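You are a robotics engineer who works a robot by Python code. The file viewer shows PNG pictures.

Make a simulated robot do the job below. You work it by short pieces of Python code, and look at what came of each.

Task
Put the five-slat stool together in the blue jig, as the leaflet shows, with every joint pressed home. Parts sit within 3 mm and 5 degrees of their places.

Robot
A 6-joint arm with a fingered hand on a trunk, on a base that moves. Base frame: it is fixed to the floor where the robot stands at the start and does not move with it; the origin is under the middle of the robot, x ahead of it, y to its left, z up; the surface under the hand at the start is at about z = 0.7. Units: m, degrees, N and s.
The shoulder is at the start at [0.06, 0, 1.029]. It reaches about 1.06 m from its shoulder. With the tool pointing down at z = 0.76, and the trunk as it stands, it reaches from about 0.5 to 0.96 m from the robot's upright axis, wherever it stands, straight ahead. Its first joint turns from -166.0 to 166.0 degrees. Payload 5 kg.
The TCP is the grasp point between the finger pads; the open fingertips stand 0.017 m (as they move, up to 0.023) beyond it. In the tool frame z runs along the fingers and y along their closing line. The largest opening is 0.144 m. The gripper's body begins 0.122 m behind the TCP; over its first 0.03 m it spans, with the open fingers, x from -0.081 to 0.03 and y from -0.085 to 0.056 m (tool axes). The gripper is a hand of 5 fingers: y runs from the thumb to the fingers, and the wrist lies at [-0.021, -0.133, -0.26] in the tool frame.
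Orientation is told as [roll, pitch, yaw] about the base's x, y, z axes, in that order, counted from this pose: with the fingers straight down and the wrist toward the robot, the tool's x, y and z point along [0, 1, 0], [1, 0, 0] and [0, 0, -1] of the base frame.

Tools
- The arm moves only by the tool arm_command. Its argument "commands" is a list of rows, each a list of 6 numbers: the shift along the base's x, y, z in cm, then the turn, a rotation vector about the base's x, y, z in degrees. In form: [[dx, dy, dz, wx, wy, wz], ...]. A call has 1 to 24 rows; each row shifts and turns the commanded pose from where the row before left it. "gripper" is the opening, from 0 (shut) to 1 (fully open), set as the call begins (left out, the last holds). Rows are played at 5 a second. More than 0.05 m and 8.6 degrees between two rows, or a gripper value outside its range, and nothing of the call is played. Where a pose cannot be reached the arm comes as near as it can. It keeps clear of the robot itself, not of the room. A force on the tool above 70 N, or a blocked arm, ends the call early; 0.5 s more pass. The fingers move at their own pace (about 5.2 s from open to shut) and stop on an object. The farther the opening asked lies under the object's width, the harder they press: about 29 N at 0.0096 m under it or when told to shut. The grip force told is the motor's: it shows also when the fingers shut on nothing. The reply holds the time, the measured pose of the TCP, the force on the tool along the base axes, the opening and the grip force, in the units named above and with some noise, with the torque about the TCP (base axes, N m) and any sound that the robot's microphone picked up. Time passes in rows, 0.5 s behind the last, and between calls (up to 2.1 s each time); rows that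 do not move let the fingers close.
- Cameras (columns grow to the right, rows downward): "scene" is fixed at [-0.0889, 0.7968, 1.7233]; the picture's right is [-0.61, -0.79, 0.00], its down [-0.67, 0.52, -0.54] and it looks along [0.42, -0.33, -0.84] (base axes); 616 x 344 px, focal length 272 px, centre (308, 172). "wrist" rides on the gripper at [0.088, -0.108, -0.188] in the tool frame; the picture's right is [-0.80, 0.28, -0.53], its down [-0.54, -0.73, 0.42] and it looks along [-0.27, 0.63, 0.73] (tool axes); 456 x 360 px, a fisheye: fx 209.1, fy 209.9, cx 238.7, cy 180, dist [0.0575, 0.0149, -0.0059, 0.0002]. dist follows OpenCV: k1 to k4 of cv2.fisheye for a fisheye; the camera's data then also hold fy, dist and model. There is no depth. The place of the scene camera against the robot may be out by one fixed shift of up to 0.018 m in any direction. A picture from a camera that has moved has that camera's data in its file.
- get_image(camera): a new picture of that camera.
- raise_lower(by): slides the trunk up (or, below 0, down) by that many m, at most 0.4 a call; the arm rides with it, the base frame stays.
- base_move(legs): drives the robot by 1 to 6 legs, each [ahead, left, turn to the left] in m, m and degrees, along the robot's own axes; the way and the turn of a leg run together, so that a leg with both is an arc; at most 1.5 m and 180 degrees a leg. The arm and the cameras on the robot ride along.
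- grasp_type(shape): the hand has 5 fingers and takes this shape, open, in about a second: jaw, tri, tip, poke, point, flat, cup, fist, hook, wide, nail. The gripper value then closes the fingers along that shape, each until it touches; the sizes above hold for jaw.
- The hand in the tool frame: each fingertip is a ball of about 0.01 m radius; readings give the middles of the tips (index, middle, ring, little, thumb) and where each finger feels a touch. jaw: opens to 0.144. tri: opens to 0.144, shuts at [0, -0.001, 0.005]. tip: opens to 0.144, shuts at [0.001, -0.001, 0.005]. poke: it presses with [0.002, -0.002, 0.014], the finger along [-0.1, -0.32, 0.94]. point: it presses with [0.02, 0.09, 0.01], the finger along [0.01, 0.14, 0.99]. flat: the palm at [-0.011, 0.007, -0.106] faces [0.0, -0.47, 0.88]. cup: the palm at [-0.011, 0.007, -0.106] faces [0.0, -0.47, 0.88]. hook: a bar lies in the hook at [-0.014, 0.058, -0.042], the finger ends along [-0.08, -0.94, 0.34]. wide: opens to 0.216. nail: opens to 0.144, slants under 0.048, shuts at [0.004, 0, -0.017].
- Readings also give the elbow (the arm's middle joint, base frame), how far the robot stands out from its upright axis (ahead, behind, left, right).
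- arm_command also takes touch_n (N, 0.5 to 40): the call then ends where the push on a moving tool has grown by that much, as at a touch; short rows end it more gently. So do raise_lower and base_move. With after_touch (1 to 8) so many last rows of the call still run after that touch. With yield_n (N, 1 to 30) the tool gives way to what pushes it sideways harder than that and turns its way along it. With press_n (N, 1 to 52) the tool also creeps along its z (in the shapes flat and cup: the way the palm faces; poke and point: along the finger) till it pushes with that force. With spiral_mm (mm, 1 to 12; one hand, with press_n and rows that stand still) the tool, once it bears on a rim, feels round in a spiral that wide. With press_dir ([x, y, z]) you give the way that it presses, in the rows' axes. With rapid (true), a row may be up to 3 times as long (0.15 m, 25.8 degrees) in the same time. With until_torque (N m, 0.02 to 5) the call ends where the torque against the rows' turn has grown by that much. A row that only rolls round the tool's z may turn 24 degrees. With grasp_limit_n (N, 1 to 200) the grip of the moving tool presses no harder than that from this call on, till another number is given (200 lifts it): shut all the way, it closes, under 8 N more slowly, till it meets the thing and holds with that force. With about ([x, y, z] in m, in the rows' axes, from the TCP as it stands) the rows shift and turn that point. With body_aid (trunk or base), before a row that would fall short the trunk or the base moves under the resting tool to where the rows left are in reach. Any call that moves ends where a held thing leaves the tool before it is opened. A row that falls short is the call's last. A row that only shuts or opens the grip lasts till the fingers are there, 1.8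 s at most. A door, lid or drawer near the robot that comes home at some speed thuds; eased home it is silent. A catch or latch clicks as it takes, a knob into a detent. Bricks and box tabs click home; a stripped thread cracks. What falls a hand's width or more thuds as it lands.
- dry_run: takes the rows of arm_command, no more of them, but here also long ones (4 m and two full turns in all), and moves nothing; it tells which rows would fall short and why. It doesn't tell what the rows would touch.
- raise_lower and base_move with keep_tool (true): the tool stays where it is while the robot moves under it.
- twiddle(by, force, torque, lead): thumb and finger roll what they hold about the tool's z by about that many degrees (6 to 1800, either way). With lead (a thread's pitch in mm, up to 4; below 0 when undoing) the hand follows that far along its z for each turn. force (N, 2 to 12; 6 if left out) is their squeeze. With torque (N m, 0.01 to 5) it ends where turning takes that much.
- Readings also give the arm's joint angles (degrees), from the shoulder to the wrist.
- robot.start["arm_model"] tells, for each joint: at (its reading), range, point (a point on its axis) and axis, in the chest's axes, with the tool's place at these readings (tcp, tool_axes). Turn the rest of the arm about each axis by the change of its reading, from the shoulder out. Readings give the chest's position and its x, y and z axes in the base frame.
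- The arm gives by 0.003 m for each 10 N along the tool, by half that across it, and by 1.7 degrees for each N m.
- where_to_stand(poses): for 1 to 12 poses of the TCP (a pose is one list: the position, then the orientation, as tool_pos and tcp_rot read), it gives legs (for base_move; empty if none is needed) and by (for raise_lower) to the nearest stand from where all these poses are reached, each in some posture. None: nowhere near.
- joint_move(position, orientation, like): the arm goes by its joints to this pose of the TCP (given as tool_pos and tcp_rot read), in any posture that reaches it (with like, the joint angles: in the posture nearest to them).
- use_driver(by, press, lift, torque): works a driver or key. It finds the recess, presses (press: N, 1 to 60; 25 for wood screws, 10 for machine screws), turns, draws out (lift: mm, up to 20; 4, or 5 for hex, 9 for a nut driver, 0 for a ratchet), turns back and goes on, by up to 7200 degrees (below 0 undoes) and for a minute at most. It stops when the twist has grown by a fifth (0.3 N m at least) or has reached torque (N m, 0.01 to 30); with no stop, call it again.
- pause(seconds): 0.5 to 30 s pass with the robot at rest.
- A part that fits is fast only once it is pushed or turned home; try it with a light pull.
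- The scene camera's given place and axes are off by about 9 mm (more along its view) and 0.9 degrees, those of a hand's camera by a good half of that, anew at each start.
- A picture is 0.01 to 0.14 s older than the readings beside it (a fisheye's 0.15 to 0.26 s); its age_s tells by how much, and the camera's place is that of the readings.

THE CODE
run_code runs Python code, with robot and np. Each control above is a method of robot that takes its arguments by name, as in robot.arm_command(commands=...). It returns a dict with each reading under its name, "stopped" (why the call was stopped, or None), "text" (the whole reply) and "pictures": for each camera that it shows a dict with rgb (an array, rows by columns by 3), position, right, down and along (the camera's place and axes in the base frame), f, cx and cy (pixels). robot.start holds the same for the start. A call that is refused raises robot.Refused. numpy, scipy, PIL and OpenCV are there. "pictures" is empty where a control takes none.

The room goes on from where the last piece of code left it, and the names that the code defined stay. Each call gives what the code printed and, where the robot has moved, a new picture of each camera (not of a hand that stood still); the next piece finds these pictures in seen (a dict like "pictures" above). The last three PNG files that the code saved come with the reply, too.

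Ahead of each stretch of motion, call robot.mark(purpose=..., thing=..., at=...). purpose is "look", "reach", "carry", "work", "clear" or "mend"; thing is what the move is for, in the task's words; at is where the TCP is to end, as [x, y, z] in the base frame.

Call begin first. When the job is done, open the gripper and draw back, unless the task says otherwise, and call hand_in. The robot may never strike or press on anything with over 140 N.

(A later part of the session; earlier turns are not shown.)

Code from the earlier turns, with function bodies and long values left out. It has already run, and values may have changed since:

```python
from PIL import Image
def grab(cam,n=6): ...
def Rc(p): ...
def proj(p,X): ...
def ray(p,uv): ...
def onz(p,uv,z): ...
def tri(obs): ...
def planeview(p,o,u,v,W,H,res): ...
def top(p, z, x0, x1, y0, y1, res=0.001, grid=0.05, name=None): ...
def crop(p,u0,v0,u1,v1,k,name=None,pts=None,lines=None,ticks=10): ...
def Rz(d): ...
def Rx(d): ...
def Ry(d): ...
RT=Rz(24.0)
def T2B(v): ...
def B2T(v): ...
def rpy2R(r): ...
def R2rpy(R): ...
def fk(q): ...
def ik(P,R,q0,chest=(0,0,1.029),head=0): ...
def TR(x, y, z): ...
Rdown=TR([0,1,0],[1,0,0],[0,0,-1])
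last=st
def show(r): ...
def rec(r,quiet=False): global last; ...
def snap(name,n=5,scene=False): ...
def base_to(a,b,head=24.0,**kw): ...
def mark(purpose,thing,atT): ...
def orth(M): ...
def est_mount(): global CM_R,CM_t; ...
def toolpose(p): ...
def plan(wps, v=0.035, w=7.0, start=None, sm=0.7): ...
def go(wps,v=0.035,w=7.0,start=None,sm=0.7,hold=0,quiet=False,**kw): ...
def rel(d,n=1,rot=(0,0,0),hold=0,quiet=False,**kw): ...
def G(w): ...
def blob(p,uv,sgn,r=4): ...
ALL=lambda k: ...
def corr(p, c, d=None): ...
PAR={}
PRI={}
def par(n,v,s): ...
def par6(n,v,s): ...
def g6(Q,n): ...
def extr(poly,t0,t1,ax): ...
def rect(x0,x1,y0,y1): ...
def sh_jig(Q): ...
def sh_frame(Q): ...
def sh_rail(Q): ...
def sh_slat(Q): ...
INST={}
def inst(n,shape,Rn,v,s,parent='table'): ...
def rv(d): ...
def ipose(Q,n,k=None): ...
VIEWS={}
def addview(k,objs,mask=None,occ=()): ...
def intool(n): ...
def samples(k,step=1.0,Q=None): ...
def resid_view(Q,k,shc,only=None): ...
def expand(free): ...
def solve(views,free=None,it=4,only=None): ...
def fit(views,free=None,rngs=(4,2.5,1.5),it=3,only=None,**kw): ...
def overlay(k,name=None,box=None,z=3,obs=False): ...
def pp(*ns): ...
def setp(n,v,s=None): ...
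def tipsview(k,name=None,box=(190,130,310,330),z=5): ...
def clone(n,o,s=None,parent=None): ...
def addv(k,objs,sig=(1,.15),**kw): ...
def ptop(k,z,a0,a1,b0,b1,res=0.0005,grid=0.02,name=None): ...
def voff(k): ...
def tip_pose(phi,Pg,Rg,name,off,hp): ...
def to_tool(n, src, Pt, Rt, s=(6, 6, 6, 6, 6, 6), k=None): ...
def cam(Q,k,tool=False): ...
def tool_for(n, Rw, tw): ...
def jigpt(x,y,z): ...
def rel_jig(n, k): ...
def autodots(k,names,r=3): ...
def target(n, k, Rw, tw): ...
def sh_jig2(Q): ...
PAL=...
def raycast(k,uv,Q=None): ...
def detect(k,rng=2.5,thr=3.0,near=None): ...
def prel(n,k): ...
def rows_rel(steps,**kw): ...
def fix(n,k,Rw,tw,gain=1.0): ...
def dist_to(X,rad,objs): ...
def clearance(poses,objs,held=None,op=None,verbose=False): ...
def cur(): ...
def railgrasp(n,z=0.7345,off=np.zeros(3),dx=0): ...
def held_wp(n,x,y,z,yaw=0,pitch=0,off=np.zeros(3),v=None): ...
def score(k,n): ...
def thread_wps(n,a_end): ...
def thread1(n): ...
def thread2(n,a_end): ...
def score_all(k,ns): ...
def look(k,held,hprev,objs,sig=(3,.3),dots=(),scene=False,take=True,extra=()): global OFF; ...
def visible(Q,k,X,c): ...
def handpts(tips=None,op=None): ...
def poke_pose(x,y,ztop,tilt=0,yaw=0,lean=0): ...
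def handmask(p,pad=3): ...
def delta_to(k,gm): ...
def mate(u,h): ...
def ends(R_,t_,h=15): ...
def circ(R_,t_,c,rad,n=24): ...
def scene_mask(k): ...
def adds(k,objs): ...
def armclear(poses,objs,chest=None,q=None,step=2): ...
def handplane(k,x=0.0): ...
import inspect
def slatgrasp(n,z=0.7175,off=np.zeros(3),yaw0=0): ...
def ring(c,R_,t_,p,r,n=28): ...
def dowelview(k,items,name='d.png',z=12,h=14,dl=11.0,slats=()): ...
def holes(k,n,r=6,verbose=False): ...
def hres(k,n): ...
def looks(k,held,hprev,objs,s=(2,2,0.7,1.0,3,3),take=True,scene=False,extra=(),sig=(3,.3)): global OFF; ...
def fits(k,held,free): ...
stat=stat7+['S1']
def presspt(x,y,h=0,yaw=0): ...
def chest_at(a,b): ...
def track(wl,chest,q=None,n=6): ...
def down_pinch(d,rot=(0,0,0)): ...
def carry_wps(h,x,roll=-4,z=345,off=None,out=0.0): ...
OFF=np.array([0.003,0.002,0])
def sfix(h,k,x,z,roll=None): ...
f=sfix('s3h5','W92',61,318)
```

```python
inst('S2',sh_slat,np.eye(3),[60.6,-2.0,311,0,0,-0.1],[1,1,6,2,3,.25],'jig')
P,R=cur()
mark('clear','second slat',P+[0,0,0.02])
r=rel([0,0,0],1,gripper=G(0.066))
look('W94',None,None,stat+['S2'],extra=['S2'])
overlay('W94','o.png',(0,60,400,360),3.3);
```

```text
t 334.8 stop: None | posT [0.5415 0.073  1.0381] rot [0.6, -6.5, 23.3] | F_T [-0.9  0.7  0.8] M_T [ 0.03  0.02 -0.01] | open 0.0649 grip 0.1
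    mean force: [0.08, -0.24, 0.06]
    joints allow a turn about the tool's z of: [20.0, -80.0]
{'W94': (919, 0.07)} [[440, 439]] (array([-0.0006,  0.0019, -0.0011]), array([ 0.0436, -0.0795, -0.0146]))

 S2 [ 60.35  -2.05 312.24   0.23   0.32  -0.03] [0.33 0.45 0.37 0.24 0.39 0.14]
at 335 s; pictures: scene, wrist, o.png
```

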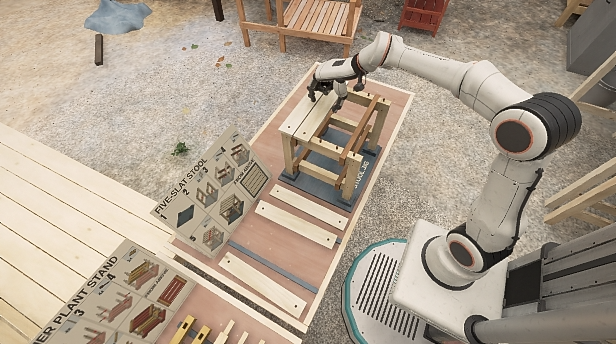

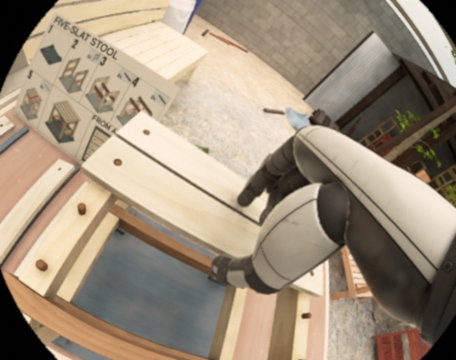

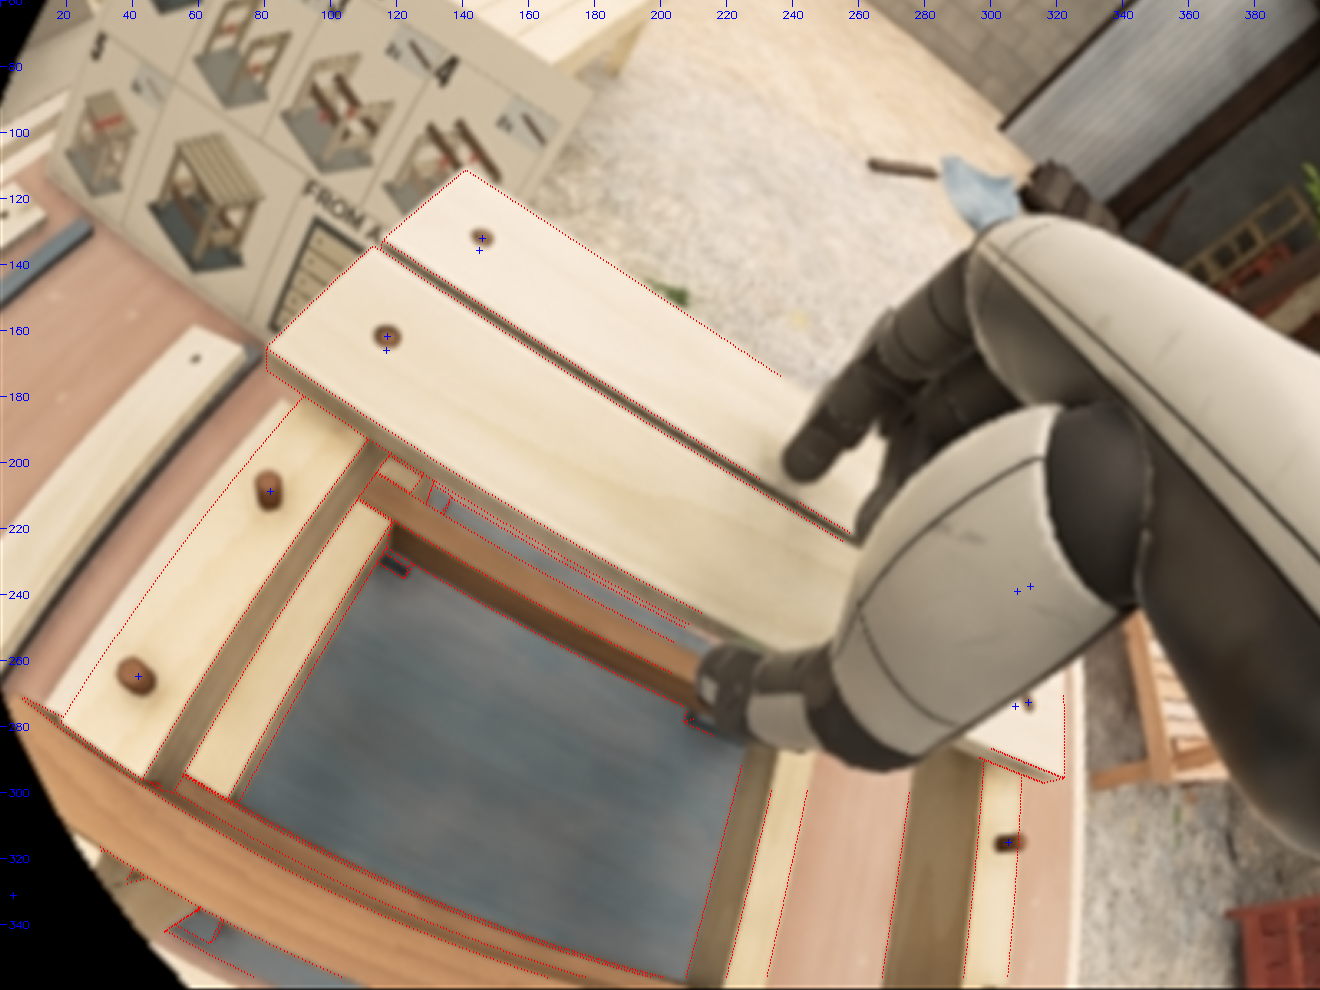

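```python
stat=stat+['S2']
def press_both(x,name,k1,k2,S):
    P,R=cur()
    mark('work',name+', right dowel',presspt(x,-147)[0])
    r=go([(P+[0,-0.002,0.018],R,0.012)],quiet=True)
    r=go([presspt(x+1,-70,18),presspt(x+1,-140,14),presspt(x+1,-147,6)],v=0.017,gripper=0,grasp_limit_n=200)
    if r['stopped']: return False
    r=rel([0,0,0],1,hold=5,press_n=30,press_dir=[0,0,-1])
    look(k1,None,None,stat,extra=[S])
    P,R=cur()
    mark('work',name+', left dowel',presspt(x,143)[0])
    r=go([(P+[0,0,0.012],R,0.02),presspt(x+2,130,16),presspt(x+2,143,6)+(0.015,)],v=0.04,start=(P-[0,0,0.0175],R))
    if r['stopped']: return False
    r=rel([0,0,0],1,hold=5,press_n=30,press_dir=[0,0,-1])
    look(k2,None,None,stat,scene=True,extra=[S]);return True
press_both(61,'second slat','W95','W96','S2')
overlay('W96','o.png',(0,0,456,360),3);
```

```text
t 338.8 stop: None | posT [ 0.548  -0.0752  1.0446] rot [0.1, 0.3, 23.9] | F_T [0.3 0.4 0.2] M_T [0.02 0.01 0.  ] | open 0.0002 grip 5.8
    joints allow a turn about the tool's z of: [120.0, -30.0]
t 340.5 stop: None | posT [ 0.547  -0.0743  1.0414] rot [-0.4, -0.3, 23.7] | F_T [-1.2  0.2 29. ] M_T [ 0.15  0.19 -0.06] | open 0.0002 grip 28.9
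    mean force: [-0.81, -0.59, 19.0]
    joints allow a turn about the tool's z of: [120.0, -40.0]
{'W95': (1154, 0.04)} [[445, 445]] (array([0.0007, 0.0012, 0.0001]), array([-0.0549, -0.1634,  0.0092]))

 S2 [ 60.67  -2.25 312.55  -0.16   0.77  -0.14] [0.42 0.82 0.78 0.27 0.51 0.13] 
t 343.5 stop: None | posT [0.5489 0.2162 1.048 ] rot [0.2, 0.5, 24.1] | F_T [-0.1  0.3  0. ] M_T [-0.03 -0.01 -0.01] | open 0.0033 grip 26.2
    joints allow a turn about the tool's z of: [140.0, -100.0]
t 345.2 stop: None | posT [0.5509 0.2177 1.0396] rot [0.4, -0.5, 24.2] | F_T [ 0.2  2.2 30.7] M_T [0.18 0.08 0.03] | open 0.0028 grip 29.0
    mean force: [0.38, 0.2, 19.18]
    joints allow a turn about the tool's z of: [140.0, -100.0]
{'W96': (497, 0.07)} [[324, 324]] (array([ 0.0005,  0.0011, -0.0009]), array([-0.003 , -0.09  ,  0.0096]))

 S2 [ 60.62  -2.04 312.12   0.     0.05  -0.17] [0.64 0.98 0.96 0.33 0.79 0.19]
at 345 s; pictures: scene, wrist, o.png
```

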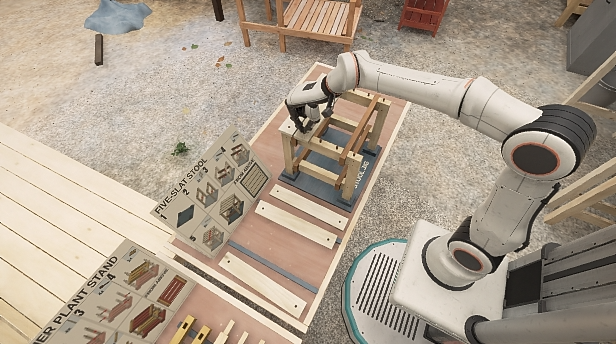

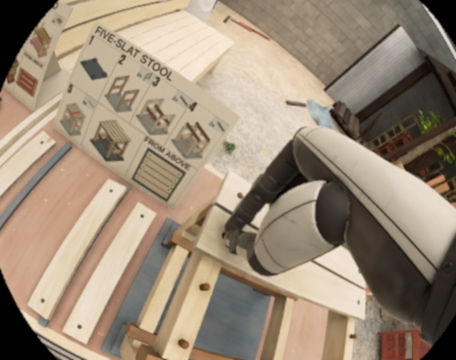

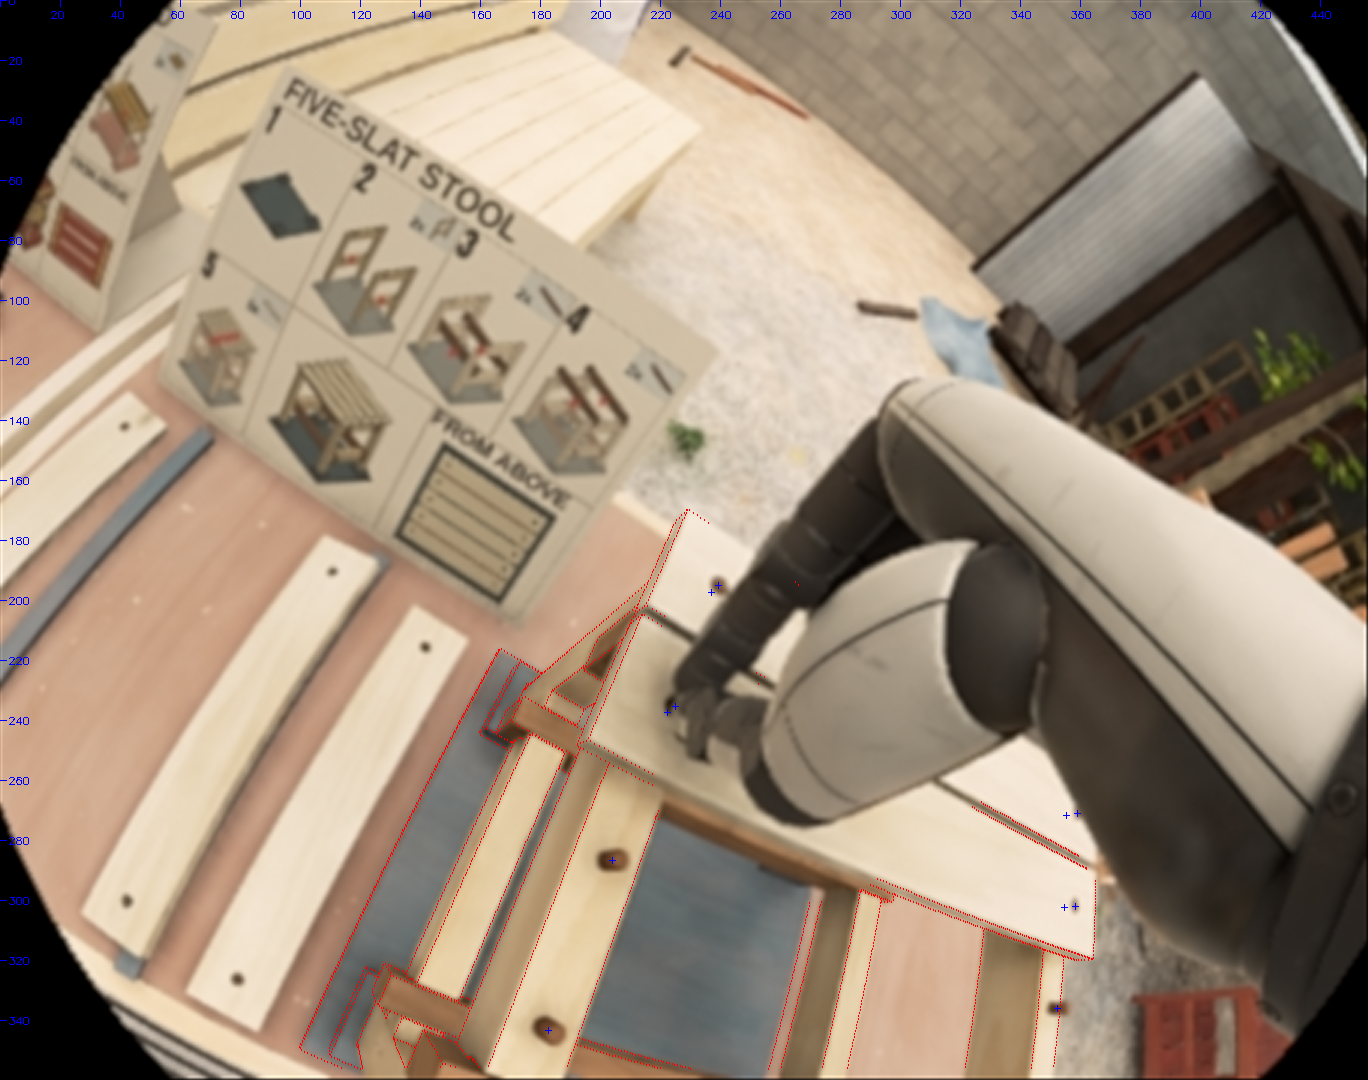

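```python
def sh_bat(Q):
    L=Q['BL']/2;w=Q['Bw']/2
    return extr(rect(-w,w,-L,L),0,Q['Bt'],2),np.array([[(-w,-L,0),(w,L,Q['Bt'])]]),np.zeros((0,3))
for n,v_,s_ in(('BL',385,20),('Bw',20,5),('Bt',12,5)): PAR[n]=v_;PRI[n]=(v_,s_)
print(INST['s1'][1])
inst('b2',sh_bat,INST['s1'][1],[485,592,0,0,0,0],[20,20,.001,.001,.001,2])
inst('b1',sh_bat,INST['s1'][1],[485,391,0,0,0,0],[20,20,.001,.001,.001,.5])
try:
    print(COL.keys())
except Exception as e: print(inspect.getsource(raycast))
```

```text
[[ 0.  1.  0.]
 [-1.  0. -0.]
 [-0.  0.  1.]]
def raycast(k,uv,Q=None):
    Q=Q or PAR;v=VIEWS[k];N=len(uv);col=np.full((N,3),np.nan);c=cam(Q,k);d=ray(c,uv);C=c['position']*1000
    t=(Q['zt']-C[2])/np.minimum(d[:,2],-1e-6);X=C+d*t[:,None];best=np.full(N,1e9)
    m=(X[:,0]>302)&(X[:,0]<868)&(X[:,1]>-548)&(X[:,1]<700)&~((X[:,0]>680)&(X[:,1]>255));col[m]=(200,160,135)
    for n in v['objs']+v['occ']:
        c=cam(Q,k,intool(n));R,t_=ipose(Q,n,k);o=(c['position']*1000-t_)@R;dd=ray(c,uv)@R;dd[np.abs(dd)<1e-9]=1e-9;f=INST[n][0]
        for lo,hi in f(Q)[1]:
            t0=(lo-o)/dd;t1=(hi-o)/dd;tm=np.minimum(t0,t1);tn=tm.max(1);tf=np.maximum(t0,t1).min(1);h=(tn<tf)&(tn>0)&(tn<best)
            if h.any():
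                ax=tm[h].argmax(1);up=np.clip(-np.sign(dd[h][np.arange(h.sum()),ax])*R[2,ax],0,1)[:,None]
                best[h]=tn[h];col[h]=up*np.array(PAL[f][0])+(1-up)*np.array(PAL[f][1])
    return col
at 345 s; pictures: none, as the robot has not moved
```

```python
PAL[sh_bat]=((120,130,135),(60,65,65))
ks=['W84','W85','W86','W87','W96']
VIEWS['W96']['objs']=stat+['s1','s2','s4']
for k in ks: VIEWS[k]['objs']=[o for o in VIEWS[k]['objs'] if o not in('b1','b2')]+['b1','b2']
autodots('W96',['s1','s2','s4'])
print(fit(ks,['b2','BL','Bw','Bt'],rngs=(6,4,2.5,1.5),only=['b2'],it=2))
print(fit(ks,['b1','b2','s2','s1','BL','Bw','Bt','vW96'],rngs=(3,2,1.5),it=2));pp('b1','b2','s2','s1');print([round(PAR[n],1) for n in('BL','Bw','Bt')])
a=overlay('W96',None,(0,130,180,350),5);b=overlay('W87',None,(20,60,200,280),5)
Image.fromarray(np.hstack([a,b])).save('o.png')
```

```text
W96 s1 0 [-0.2 -0.1]
W96 s1 1 [-0. -0.]
W96 s2 0 [-0.5 -0.3]
W96 s2 1 [-0.2  0. ]
W96 s4 1 [-0.6 -0. ]
{'W84': (52, 0.07), 'W85': (90, 0.06), 'W86': (163, 0.06), 'W87': (175, 0.06), 'W96': (59, 0.07)}
{'W84': (879, 0.06), 'W85': (670, 0.12), 'W86': (1183, 0.07), 'W87': (991, 0.06), 'W96': (771, 0.08)}

 b1 [488.07 394.42   0.     0.     0.    -0.45] [0.35 0.51 0.   0.   0.   0.15] 
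 b2 [487.46 595.93   0.     0.     0.     0.02] [0.2  0.11 0.   0.   0.   0.04] 
 s2 [486.88 414.17   9.01 -16.16   0.05   1.24] [0.11 0.11 0.2  0.28 0.1  0.05] 
 s1 [478.45 323.11   0.     0.     0.    -0.46] [0.12 0.08 0.   0.   0.   0.04] 
[np.float64(391.0), np.float64(21.3), np.float64(9.9)]
at 345 s; pictures: o.png
```

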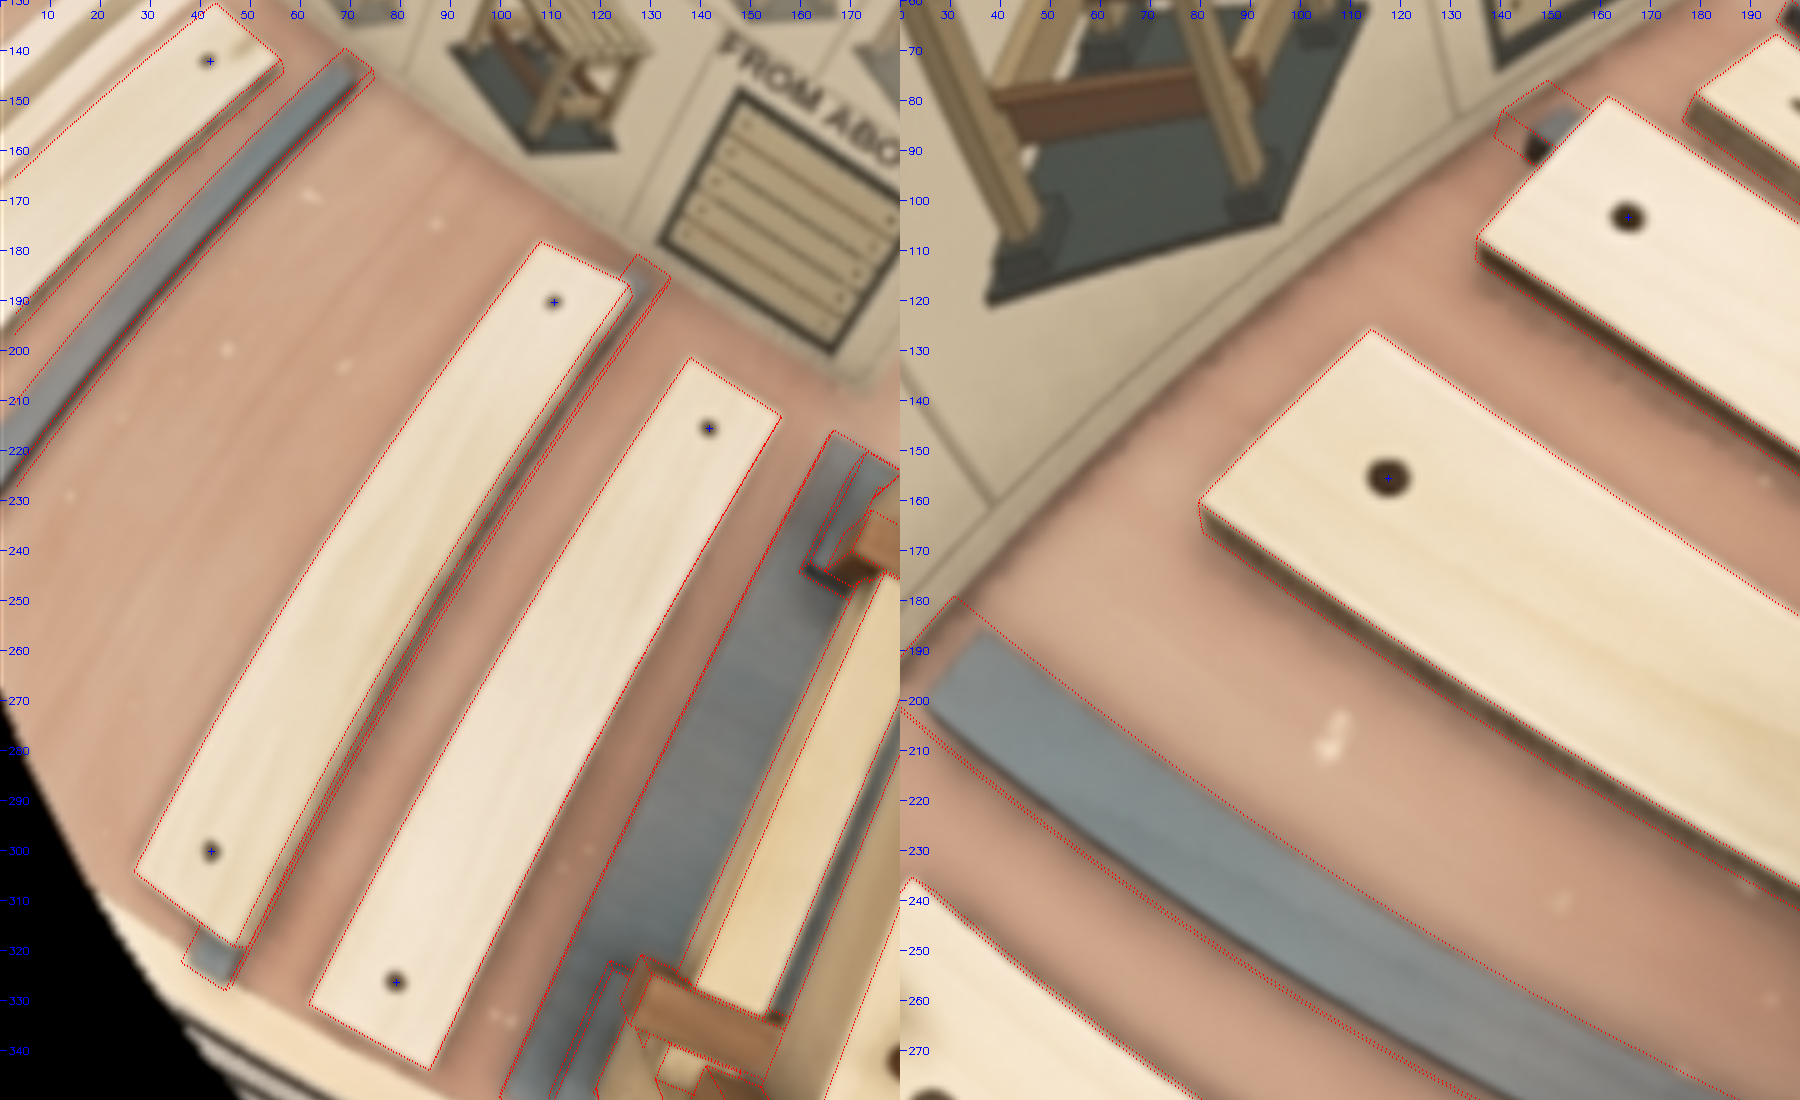

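```python
def s2grasp(phi=-13,off=np.zeros(3)):
    R_,t_=ipose(PAR,'s2');Rt=Rz(PAR['s2.5'])@Rx(phi)@Rz(90)@RT.T@Rdown
    c=(t_+R_@[0,0,10.5])/1000
    g=c-Rt@[0,0,0.005]
    return g-off,RT@Rt
for phi in(-10,-13,-16):
    g,Rg=s2grasp(phi,OFF);ax=-(RT.T@Rg)[:,2]
    P,R=cur()
    wps=[(P+[0,0,0.012],R,0.02),(P+[-0.01,0.05,0.035],Rz(10)@R),(np.array([0.49,0.44,1.04]),Rz(60)@Rdown),(g+ax*0.17,Rg),(g+ax*0.035,Rg,0.025),(g,Rg)]
    rows,poses=plan(wps)
    print(phi,g,'index ball z',(g+RT.T@Rg@[0,0.034,0.0045])[2]-0.7006,(g+RT.T@Rg@[0,0.042,0.006])[2]-0.7006)
    clearance(poses[3:],stat,op=0.066,verbose=True);ac=armclear(poses,stat,step=2)
    print([o[0][0] for o in ac],[o[1] for o in ac]);print([o[2] for o in ac[::2]],ac[-1])
print(robot.dry_run(commands=plan(wps,v=0.06,w=12,start=(P-[0,0,0.0175],R))[0])['text'])
```

```text
-10 [0.4865 0.4166 0.7253] index ball z 0.014352122385979271 0.011485725335125485
hand clearance (31.0, 'S2', 120) at row 20.0 pt [-0.021 -0.133 -0.26   0.055]
[31.8, 41.6, 51.4, 64.5, 80.2, 97.6, 116.1, 133.7, 143.1, 142.4, 137.7, 133.1, 123.4, 110.8, 94.8, 78.1, 61.4, 46.8, 36.3, 32.0, 31.0] []
[233.2, 249.2, 263.4, 255.6, 248.1, 238.3, 201.4, 155.6, 118.2, 78.7, 46.7, 31.7, 30.7] [0, 0, 0, 0, 0, 0, 0, 0, 0, 0, 0, 0, 0]
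[[18, 6, 0, 100, 6, 46, -40], [15, 3, 0, 99, 10, 55, -56], [9, 4, 0, 100, 17, 65, -84], [3, 11, 0, 99, 16, 74, -107], [-1, 24, 0, 97, 11, 74, -125], [1, 32, 0, 100, 17, 63, -131], [2, 38, 0, 100, 21, 58, -134]] ((30.7, 'S2'), 0, [2, 38, 0, 100, 21, 58, -134])
-13 [0.4865 0.4169 0.7252] index ball z 0.012602605734849948 0.009341442202921213
hand clearance (32.0, 'S2', 55) at row 0.0 pt [-0.003 -0.045  0.002  0.013]
[32.0, 41.8, 51.9, 65.1, 80.8, 98.7, 117.3, 134.8, 144.4, 145.7, 144.1, 144.7, 139.2, 129.3, 113.5, 96.8, 80.0, 65.1, 53.3, 47.4, 45.6] []
[233.2, 249.2, 263.4, 255.5, 247.9, 238.1, 203.9, 166.1, 135.9, 97.3, 65.0, 47.1, 45.3] [0, 0, 0, 0, 0, 0, 0, 0, 0, 0, 0, 0, 0]
[[18, 6, 0, 100, 6, 46, -40], [15, 3, 0, 99, 10, 55, -56], [9, 4, 0, 100, 17, 65, -84], [2, 12, 0, 98, 15, 74, -106], [-3, 24, 0, 97, 8, 72, -121], [-1, 32, 0, 100, 14, 61, -126], [0, 38, 0, 100, 18, 56, -130]] ((45.3, 'S2'), 0, [0, 38, 0, 100, 18, 56, -130])
-16 [0.4865 0.4171 0.7252] index ball z 0.010872717300339896 0.007225725909896341
hand clearance (32.3, 'S2', 55) at row 0.0 pt [-0.003 -0.045  0.002  0.013]
[32.3, 42.0, 52.3, 66.0, 81.9, 99.8, 118.4, 136.2, 146.0, 149.1, 150.6, 154.8, 154.9, 147.5, 132.6, 115.6, 98.8, 83.3, 70.3, 63.0, 60.7] []
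[233.2, 249.5, 263.3, 255.2, 247.8, 237.7, 206.7, 176.6, 153.7, 116.1, 83.1, 62.8, 60.4] [0, 0, 0, 0, 0, 0, 0, 0, 0, 0, 0, 0, 0]
[[18, 6, 0, 100, 6, 46, -40], [15, 3, 0, 99, 10, 55, -56], [9, 4, 0, 100, 17, 65, -84], [1, 12, 0, 98, 14, 73, -105], [-6, 24, 0, 96, 5, 71, -117], [-3, 32, 0, 100, 11, 60, -122], [-2, 37, 0, 100, 15, 54, -125]] ((60.4, 'S2'), 0, [-2, 37, 0, 100, 15, 54, -125])
every row is in reach
fingertips at the last pose, as now bent (base frame): [[0.271, 0.574, 0.721], [0.275, 0.601, 0.806], [0.296, 0.611, 0.815], [0.311, 0.618, 0.823], [0.281, 0.567, 0.727]]
at 345 s; pictures: scene, wrist
```

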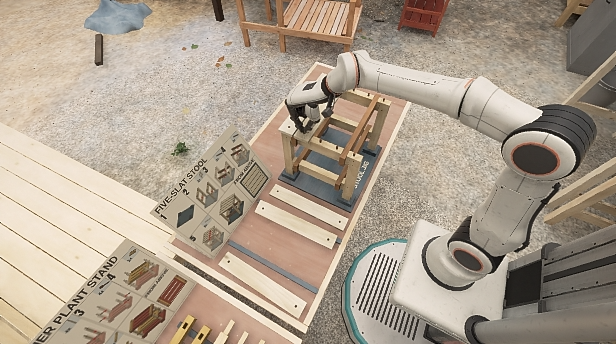

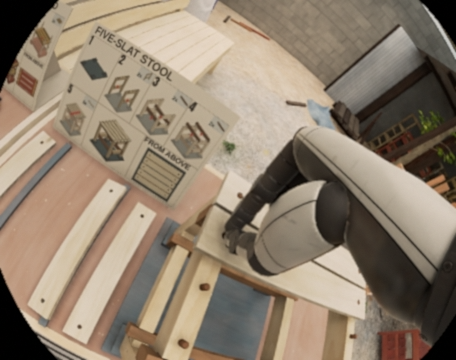

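```python
def s2grasp(phi=-10.5,off=np.zeros(3),gap=11.5):
    R_,t_=ipose(PAR,'s2');Rt=Rz(PAR['s2.5'])@Rx(phi)@Rz(90)@RT.T@Rdown
    cs=[t_+R_@[s_*PAR['Sw']/2,0,PAR['St']] for s_ in(-1,1)];c=max(cs,key=lambda p:p[1])
    ball=np.array([c[0],c[1]+gap,PAR['zt']+11.5])/1000
    return ball-Rt@[0,0.044,0.006]-off,RT@Rt
g,Rg=s2grasp(off=np.array([0.002,0.0015,0]));ax=-(RT.T@Rg)[:,2]
P,R=cur()
wps=[(P+[0,0,0.012],R,0.02),(P+[-0.01,0.05,0.035],Rz(10)@R),(np.array([0.49,0.44,1.04]),Rz(60)@Rdown),(g+ax*0.17,Rg),(g+[0,0.003,0.04],Rg,0.025)]
st=(P-[0,0,0.0175],R);rows,poses=plan(wps,start=st)
c=clearance(poses[4:],stat,op=0.066);print(min(o[0] for o in armclear(poses,stat,step=1)),len(rows))
mark('reach','third slat',g)
r=rec(robot.arm_command(commands=rows[:3]))
r=rec(robot.arm_command(commands=rows[3:],gripper=G(0.068)))
rest=['s1','s2','s4']
look('W97',None,None,stat+rest,dots=rest,scene=True,extra=['s2'])
overlay('W97','o.png',(0,0,456,360),3)
print(delta_to('W97',s2grasp()[0]),last['fingertips'],last['joint angles'])
```

```text
hand clearance (32.3, 'S2', 55) at row 0.0 pt [-0.003 -0.045  0.002  0.013]
(34.1, 'S2') 23
t 346.2 stop: stopped in row 3: the held thing left the tool; the commanded pose is now the measured one | posT [0.5447 0.2344 1.0579] rot [-0.1, 0.1, 27.7] | F_T [-0.3 -0.1  0.5] M_T [-0.02  0.01  0.03] | open 0.0005 grip 29.2
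    joints allow a turn about the tool's z of: [140.0, -90.0]
    stopped in row 3: the held thing left the tool; the commanded pose is now the measured one
t 351.0 stop: None | posT [0.4833 0.4161 0.7687] rot [-0.2, 10.9, 115.4] | F_T [ 0.1 -0.2  0.7] M_T [ 0.03 -0.03 -0.02] | open 0.0674 grip 0.1
    joints allow a turn about the tool's z of: [60.0, -50.0]
W97 s1 0 [-0.1  0.1]
W97 s1 1 [-0.1  0. ]
W97 s2 0 [0.  0.2]
W97 s4 0 [-0.1 -0.1]
{'W97': (715, 0.05)} [[296, 296]] (array([0.    , 0.0013, 0.0009]), array([-0.0772,  0.0206, -0.0024]))

 s2 [486.82 414.31   8.5  -17.66  -0.1    1.16] [0.36 0.22 0.53 0.45 0.3  0.14] 
[  3.2759  -1.4541 -42.0082] [[-0.0006, 0.0438, 0.006], [-0.0137, -0.0061, -0.0675], [-0.0341, -0.0102, -0.0793], [-0.0511, -0.0101, -0.088], [0.0008, -0.0461, 0.0038]] [1.4, 32.6, 0.0, 101.3, 17.4, 61.2, -131.5]
at 351 s; pictures: scene, wrist, o.png
```

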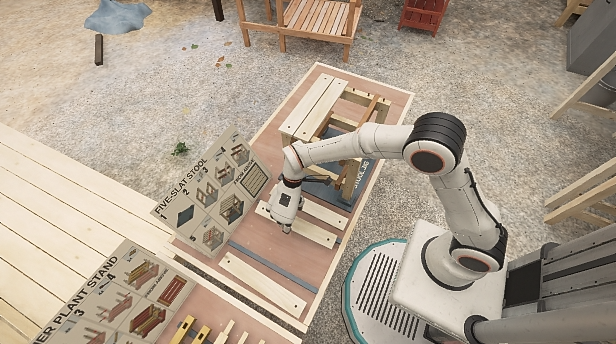

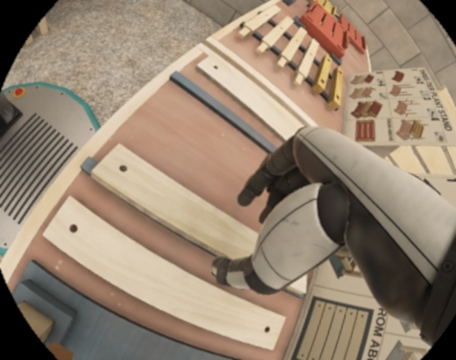

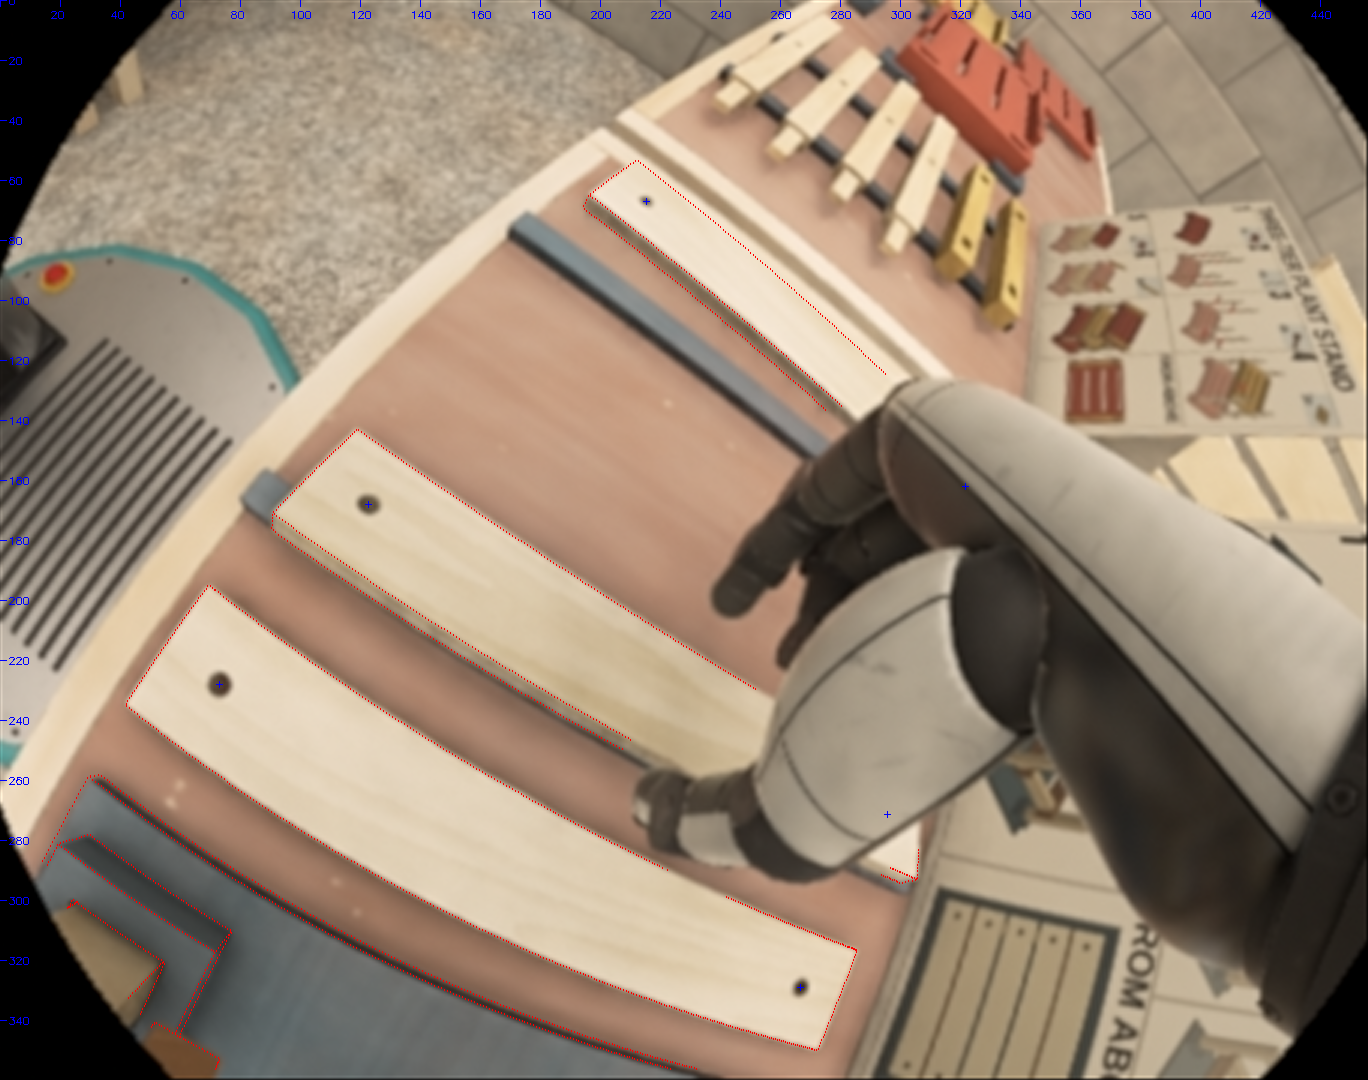

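```python
r=rows_rel([(1.6,0,-17),(1.2,0,-15),(0,0,-5),(0,-0.5,-3),(0,-0.7,-2),(0,-0.5,-2),(0,0,-2),(0,0,-1.5)],touch_n=3)
look('W98',None,None,stat+rest,dots=rest,extra=['s2'])
d=delta_to('W98',s2grasp()[0]);print(d,last['fingertips'])
if abs(d[2])<2.5 and abs(d[1])<2.5:
    r=rel([0,0,0],1,gripper=0,hold=1,press_n=3,press_dir=[0,0,-1],grasp_limit_n=20);print(last['fingertips'])
    P,R=cur();to_tool('s2h','s2',P+voff('W98')[0],R)
    print(INST['s2h'][1],g6(PAR,'s2h'))
    inst('s2h',sh_slat,INST['s5h2'][1],g6(PAR,'s2h'),[3]*6,'tool')
    looks('W99','s2h0','s2h',stat+['s1','s4'],s=(3,3,2,3,3,3))
    overlay('W99','o.png',(20,50,400,340),3)
```

```text
t 353.7 stop: stopped in row 6: the force on the tool changed by as much as was asked; the commanded pose now lies on the row's line, as far along as the tool got | posT [0.4849 0.4147 0.7263] rot [-0.2, 10.8, 115.4] | F_T [-0.4 -0.   0.1] M_T [ 0.    0.01 -0.02] | open 0.0674 grip 0.0
    touch: [[0.0037, 0.0479, 0.0169], -, -, -, -]
    joints allow a turn about the tool's z of: [50.0, -50.0]
    stopped in row 6: the force on the tool changed by as much as was asked; the commanded pose now lies on the row's line, as far along as the tool got
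W98 s1 0 [1.7 0.8]
W98 s1 1 [-0.1 -0. ]
W98 s2 0 [-2.3  0.2]
W98 s4 0 [0.  0.1]
{'W98': (921, 0.08)} [[340, 340]] (array([ 0.0026,  0.0024, -0.0001]), array([-0.043 , -0.0909,  0.0591]))

 s2 [486.17 414.63   8.13 -17.18  -0.37   1.06] [0.58 0.25 0.52 0.44 0.32 0.14] 
[ 0.2705 -0.9421 -0.3165] [[-0.0006, 0.0438, 0.006], [-0.0137, -0.0061, -0.0675], [-0.0341, -0.0102, -0.0793], [-0.0511, -0.0101, -0.088], [0.0008, -0.0461, 0.0038]]
t 355.8 stop: None | posT [0.4862 0.4145 0.7299] rot [-0.3, 10.3, 115.2] | F_T [ 0.2  0.4 10.7] M_T [0.27 0.03 0.03] | open 0.0468 grip 19.8
    mean force: [-1.0, -0.16, 7.97]
    touch: [[-0.0028, 0.0292, 0.0146], -, -, -, [0.0014, -0.0248, 0.0055]]
    joints allow a turn about the tool's z of: [50.0, -50.0]
[[0.0017, 0.0289, 0.0049], [-0.0122, -0.0053, -0.0806], [-0.0353, -0.0091, -0.0903], [-0.0521, -0.0076, -0.0987], [0.0003, -0.0346, 0.0028]]
[[ 0. -1. -0.]
 [-1. -0.  0.]
 [-0.  0. -1.]] [ 2.7211  1.4201 21.3051  6.8791  0.1288  0.196 ]
{'W99': (894, 0.07)} [218, 218] (array([ 0.001 ,  0.0006, -0.0013]), array([-0.1937, -0.0281, -0.0289]))
   holes [(0, [313.2, 273.68], np.float64(7.5)), (1, [121.16, 151.37], np.float64(8.6))] [[0.0, 0.08], [-0.01, -0.0]]
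   in hand [ 0.32  1.48 18.23 12.97  0.5   1.21]
s2h0 W99 in jig: [  3.66 337.73  10.25] [-18.52  18.29  88.45]
   ends [array([148.9, 337.4,  10.7]), array([-141.5,  338.1,    9.8])]
at 356 s; pictures: scene, wrist, o.png
```

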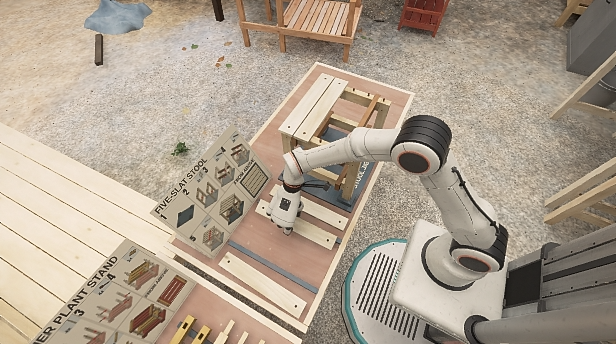

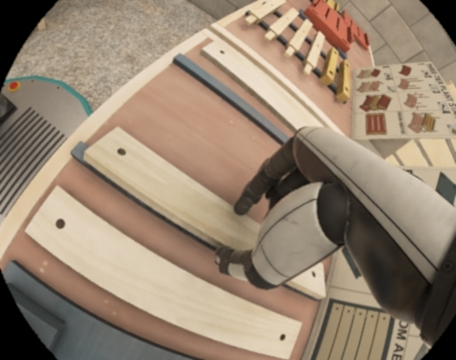

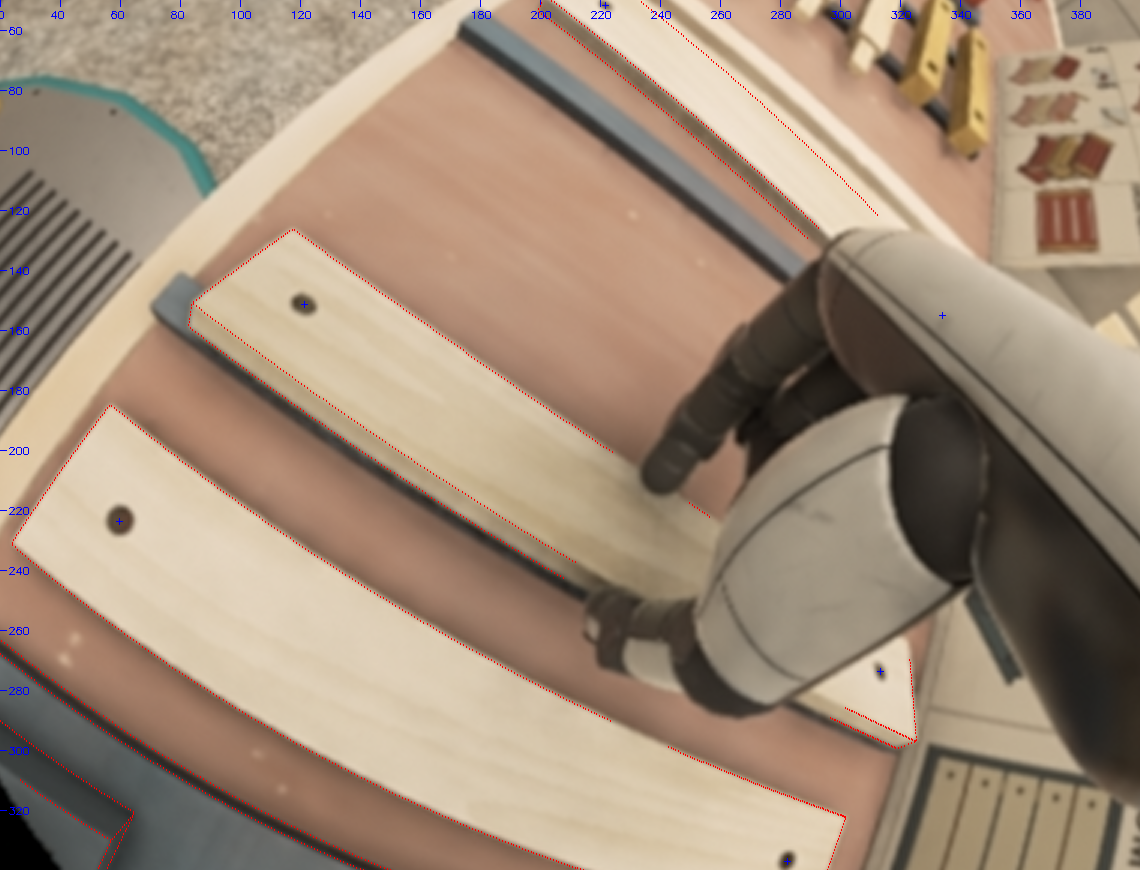

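```python
P,R=cur()
mark('mend','third slat',P-[0,0,0.005])
r=rel([0,0,0],1,gripper=G(0.060))
r=rel([0,0,0],1,hold=2,press_n=6,press_dir=[0,0,-1]);print(last['fingertips'])
PRI['s2.3']=(PAR['s2.3'],5)
look('W100',None,None,stat+['s1','s4'],dots=[])
VIEWS['W100']['objs'].append('s2');print(holes('W100','s2'));solve(['W100'],['s2'],3,only=['s2']);print(fit(['W100'],['s2','vW100'],rngs=(3,2,1.5)));pp('s2')
P,R=cur();to_tool('tmp','s2',P+voff('W100')[0],R);print(g6(PAR,'tmp'))
overlay('W100','o.png',(20,50,400,340),3);
```

```text
t 357.7 stop: None | posT [0.486  0.4145 0.7301] rot [-0.3, 10.3, 115.4] | F_T [-0.2 -0.7  0.1] M_T [ 0.03 -0.01 -0.01] | open 0.0592 grip 0.2
    mean force: [0.09, -0.28, 0.86]
    joints allow a turn about the tool's z of: [50.0, -50.0]
t 358.6 stop: None | posT [0.488  0.4157 0.725 ] rot [-0.5, 10.8, 115.4] | F_T [-0.   0.9  4. ] M_T [0.17 0.04 0.03] | open 0.0589 grip 0.0
    mean force: [-0.21, 0.35, 1.22]
    touch: [[0.0045, 0.0429, 0.0184], -, -, -, -]
    joints allow a turn about the tool's z of: [50.0, -50.0]
[[0.0005, 0.0399, 0.0059], [-0.0115, -0.0045, -0.0678], [-0.0354, -0.0095, -0.0789], [-0.0511, -0.012, -0.0877], [-0.0008, -0.0418, 0.0042]]
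{'W100': (657, 0.13)} [[216, 216]] (array([ 0.0011,  0.0011, -0.0008]), array([-0.2611, -0.0441,  0.0309]))
[(0, [120.65, 150.46], np.float64(8.8)), (1, [313.69, 275.74], np.float64(7.8))]
{'W100': (921, 0.09)}

 s2 [486.71 413.31   8.57 -18.84  -0.35  -0.5 ] [0.34 0.18 0.32 0.31 0.2  0.1 ] 
[ 1.6923 -0.0814 15.9138  8.1375  0.4888  1.8076]
at 359 s; pictures: scene, wrist, o.png
```

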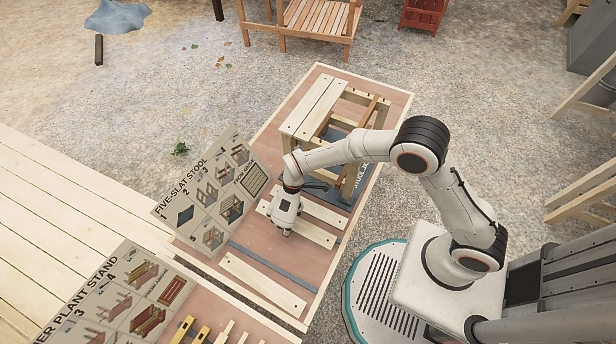

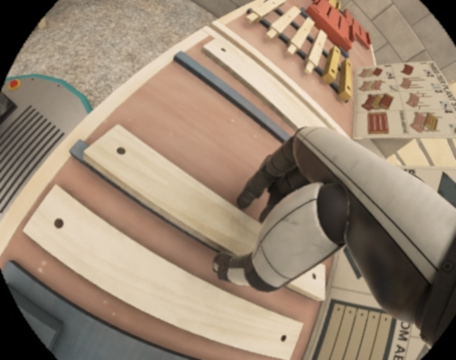

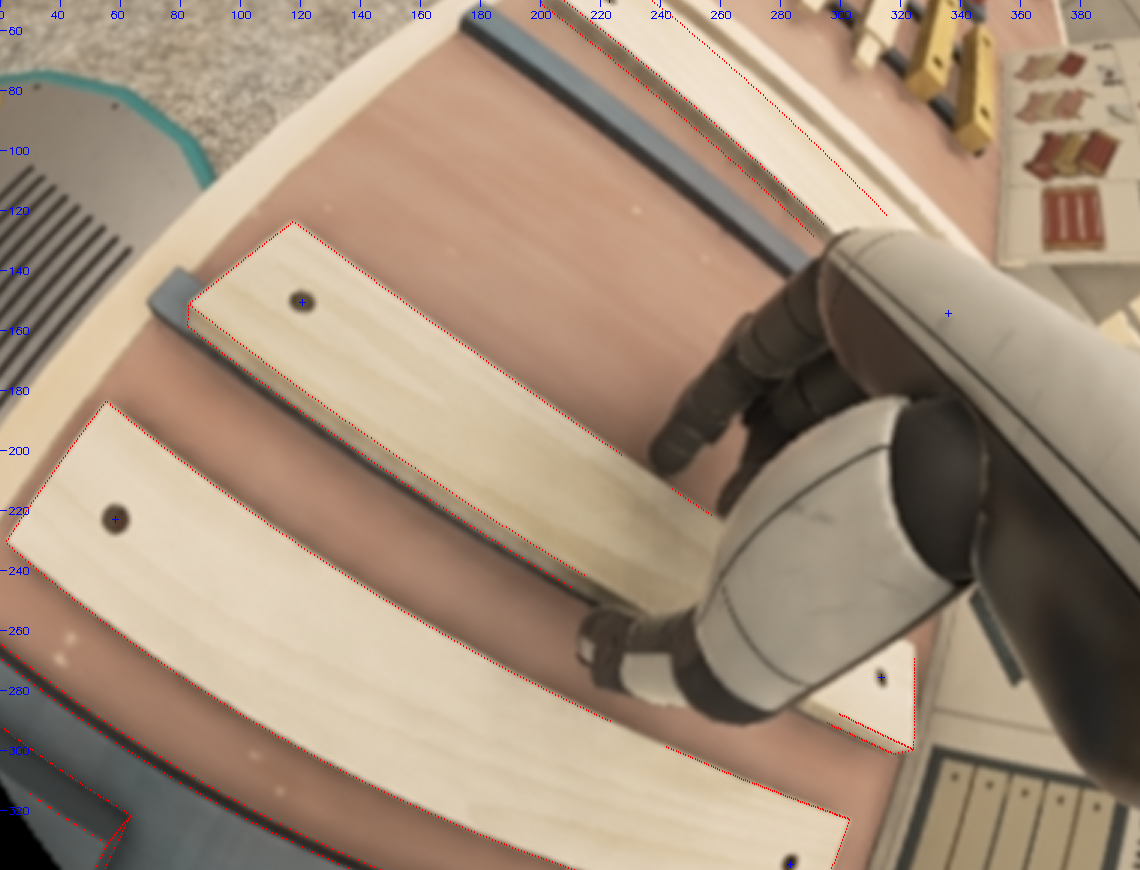

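```python
r=rows_rel([(-0.5,0,-1.6),(0,0,0),(0,0,0),(0,0,0),(0,0,0)],gripper=0,grasp_limit_n=18);print(last['fingertips'])
inst('s2h',sh_slat,INST['s5h2'][1],g6(PAR,'tmp'),[3]*6,'tool')
looks('W101','s2h0','s2h',stat+['s1','s4'],s=(3,3,2,3,3,3))
overlay('W101','o.png',(20,50,400,340),3);
```

```text
t 360.1 stop: None | posT [0.4886 0.4164 0.7244] rot [-0.5, 10.3, 115.3] | F_T [0.8 1.5 6.6] M_T [ 0.26 -0.03 -0.02] | open 0.0507 grip 17.6
    mean force: [-0.66, 2.15, 6.49]
    touch: [[0.0011, 0.0309, 0.0092], -, -, -, [0.0003, -0.0266, 0.0049]]
    joints allow a turn about the tool's z of: [50.0, -50.0]
[[0.0006, 0.036, 0.0055], [-0.0124, -0.005, -0.0787], [-0.0346, -0.0099, -0.0873], [-0.0508, -0.01, -0.0966], [0.0002, -0.0352, 0.0043]]
{'W101': (889, 0.07)} [213, 213] (array([0.0008, 0.0002, 0.0008]), array([-0.0166, -0.1577,  0.0732]))
   holes [(0, [314.26, 273.75], np.float64(7.8)), (1, [120.53, 149.68], np.float64(8.9))] [[-0.03, 0.06], [-0.08, 0.04]]
   in hand [ 0.96  1.75 15.35  8.09  0.63  1.21]
s2h0 W101 in jig: [  3.56 339.63   7.95] [-14.66  14.38  88.96]
   ends [array([148.8, 339.3,   8.5]), array([-141.6,  340. ,    7.4])]
at 360 s; pictures: scene, wrist, o.png
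```

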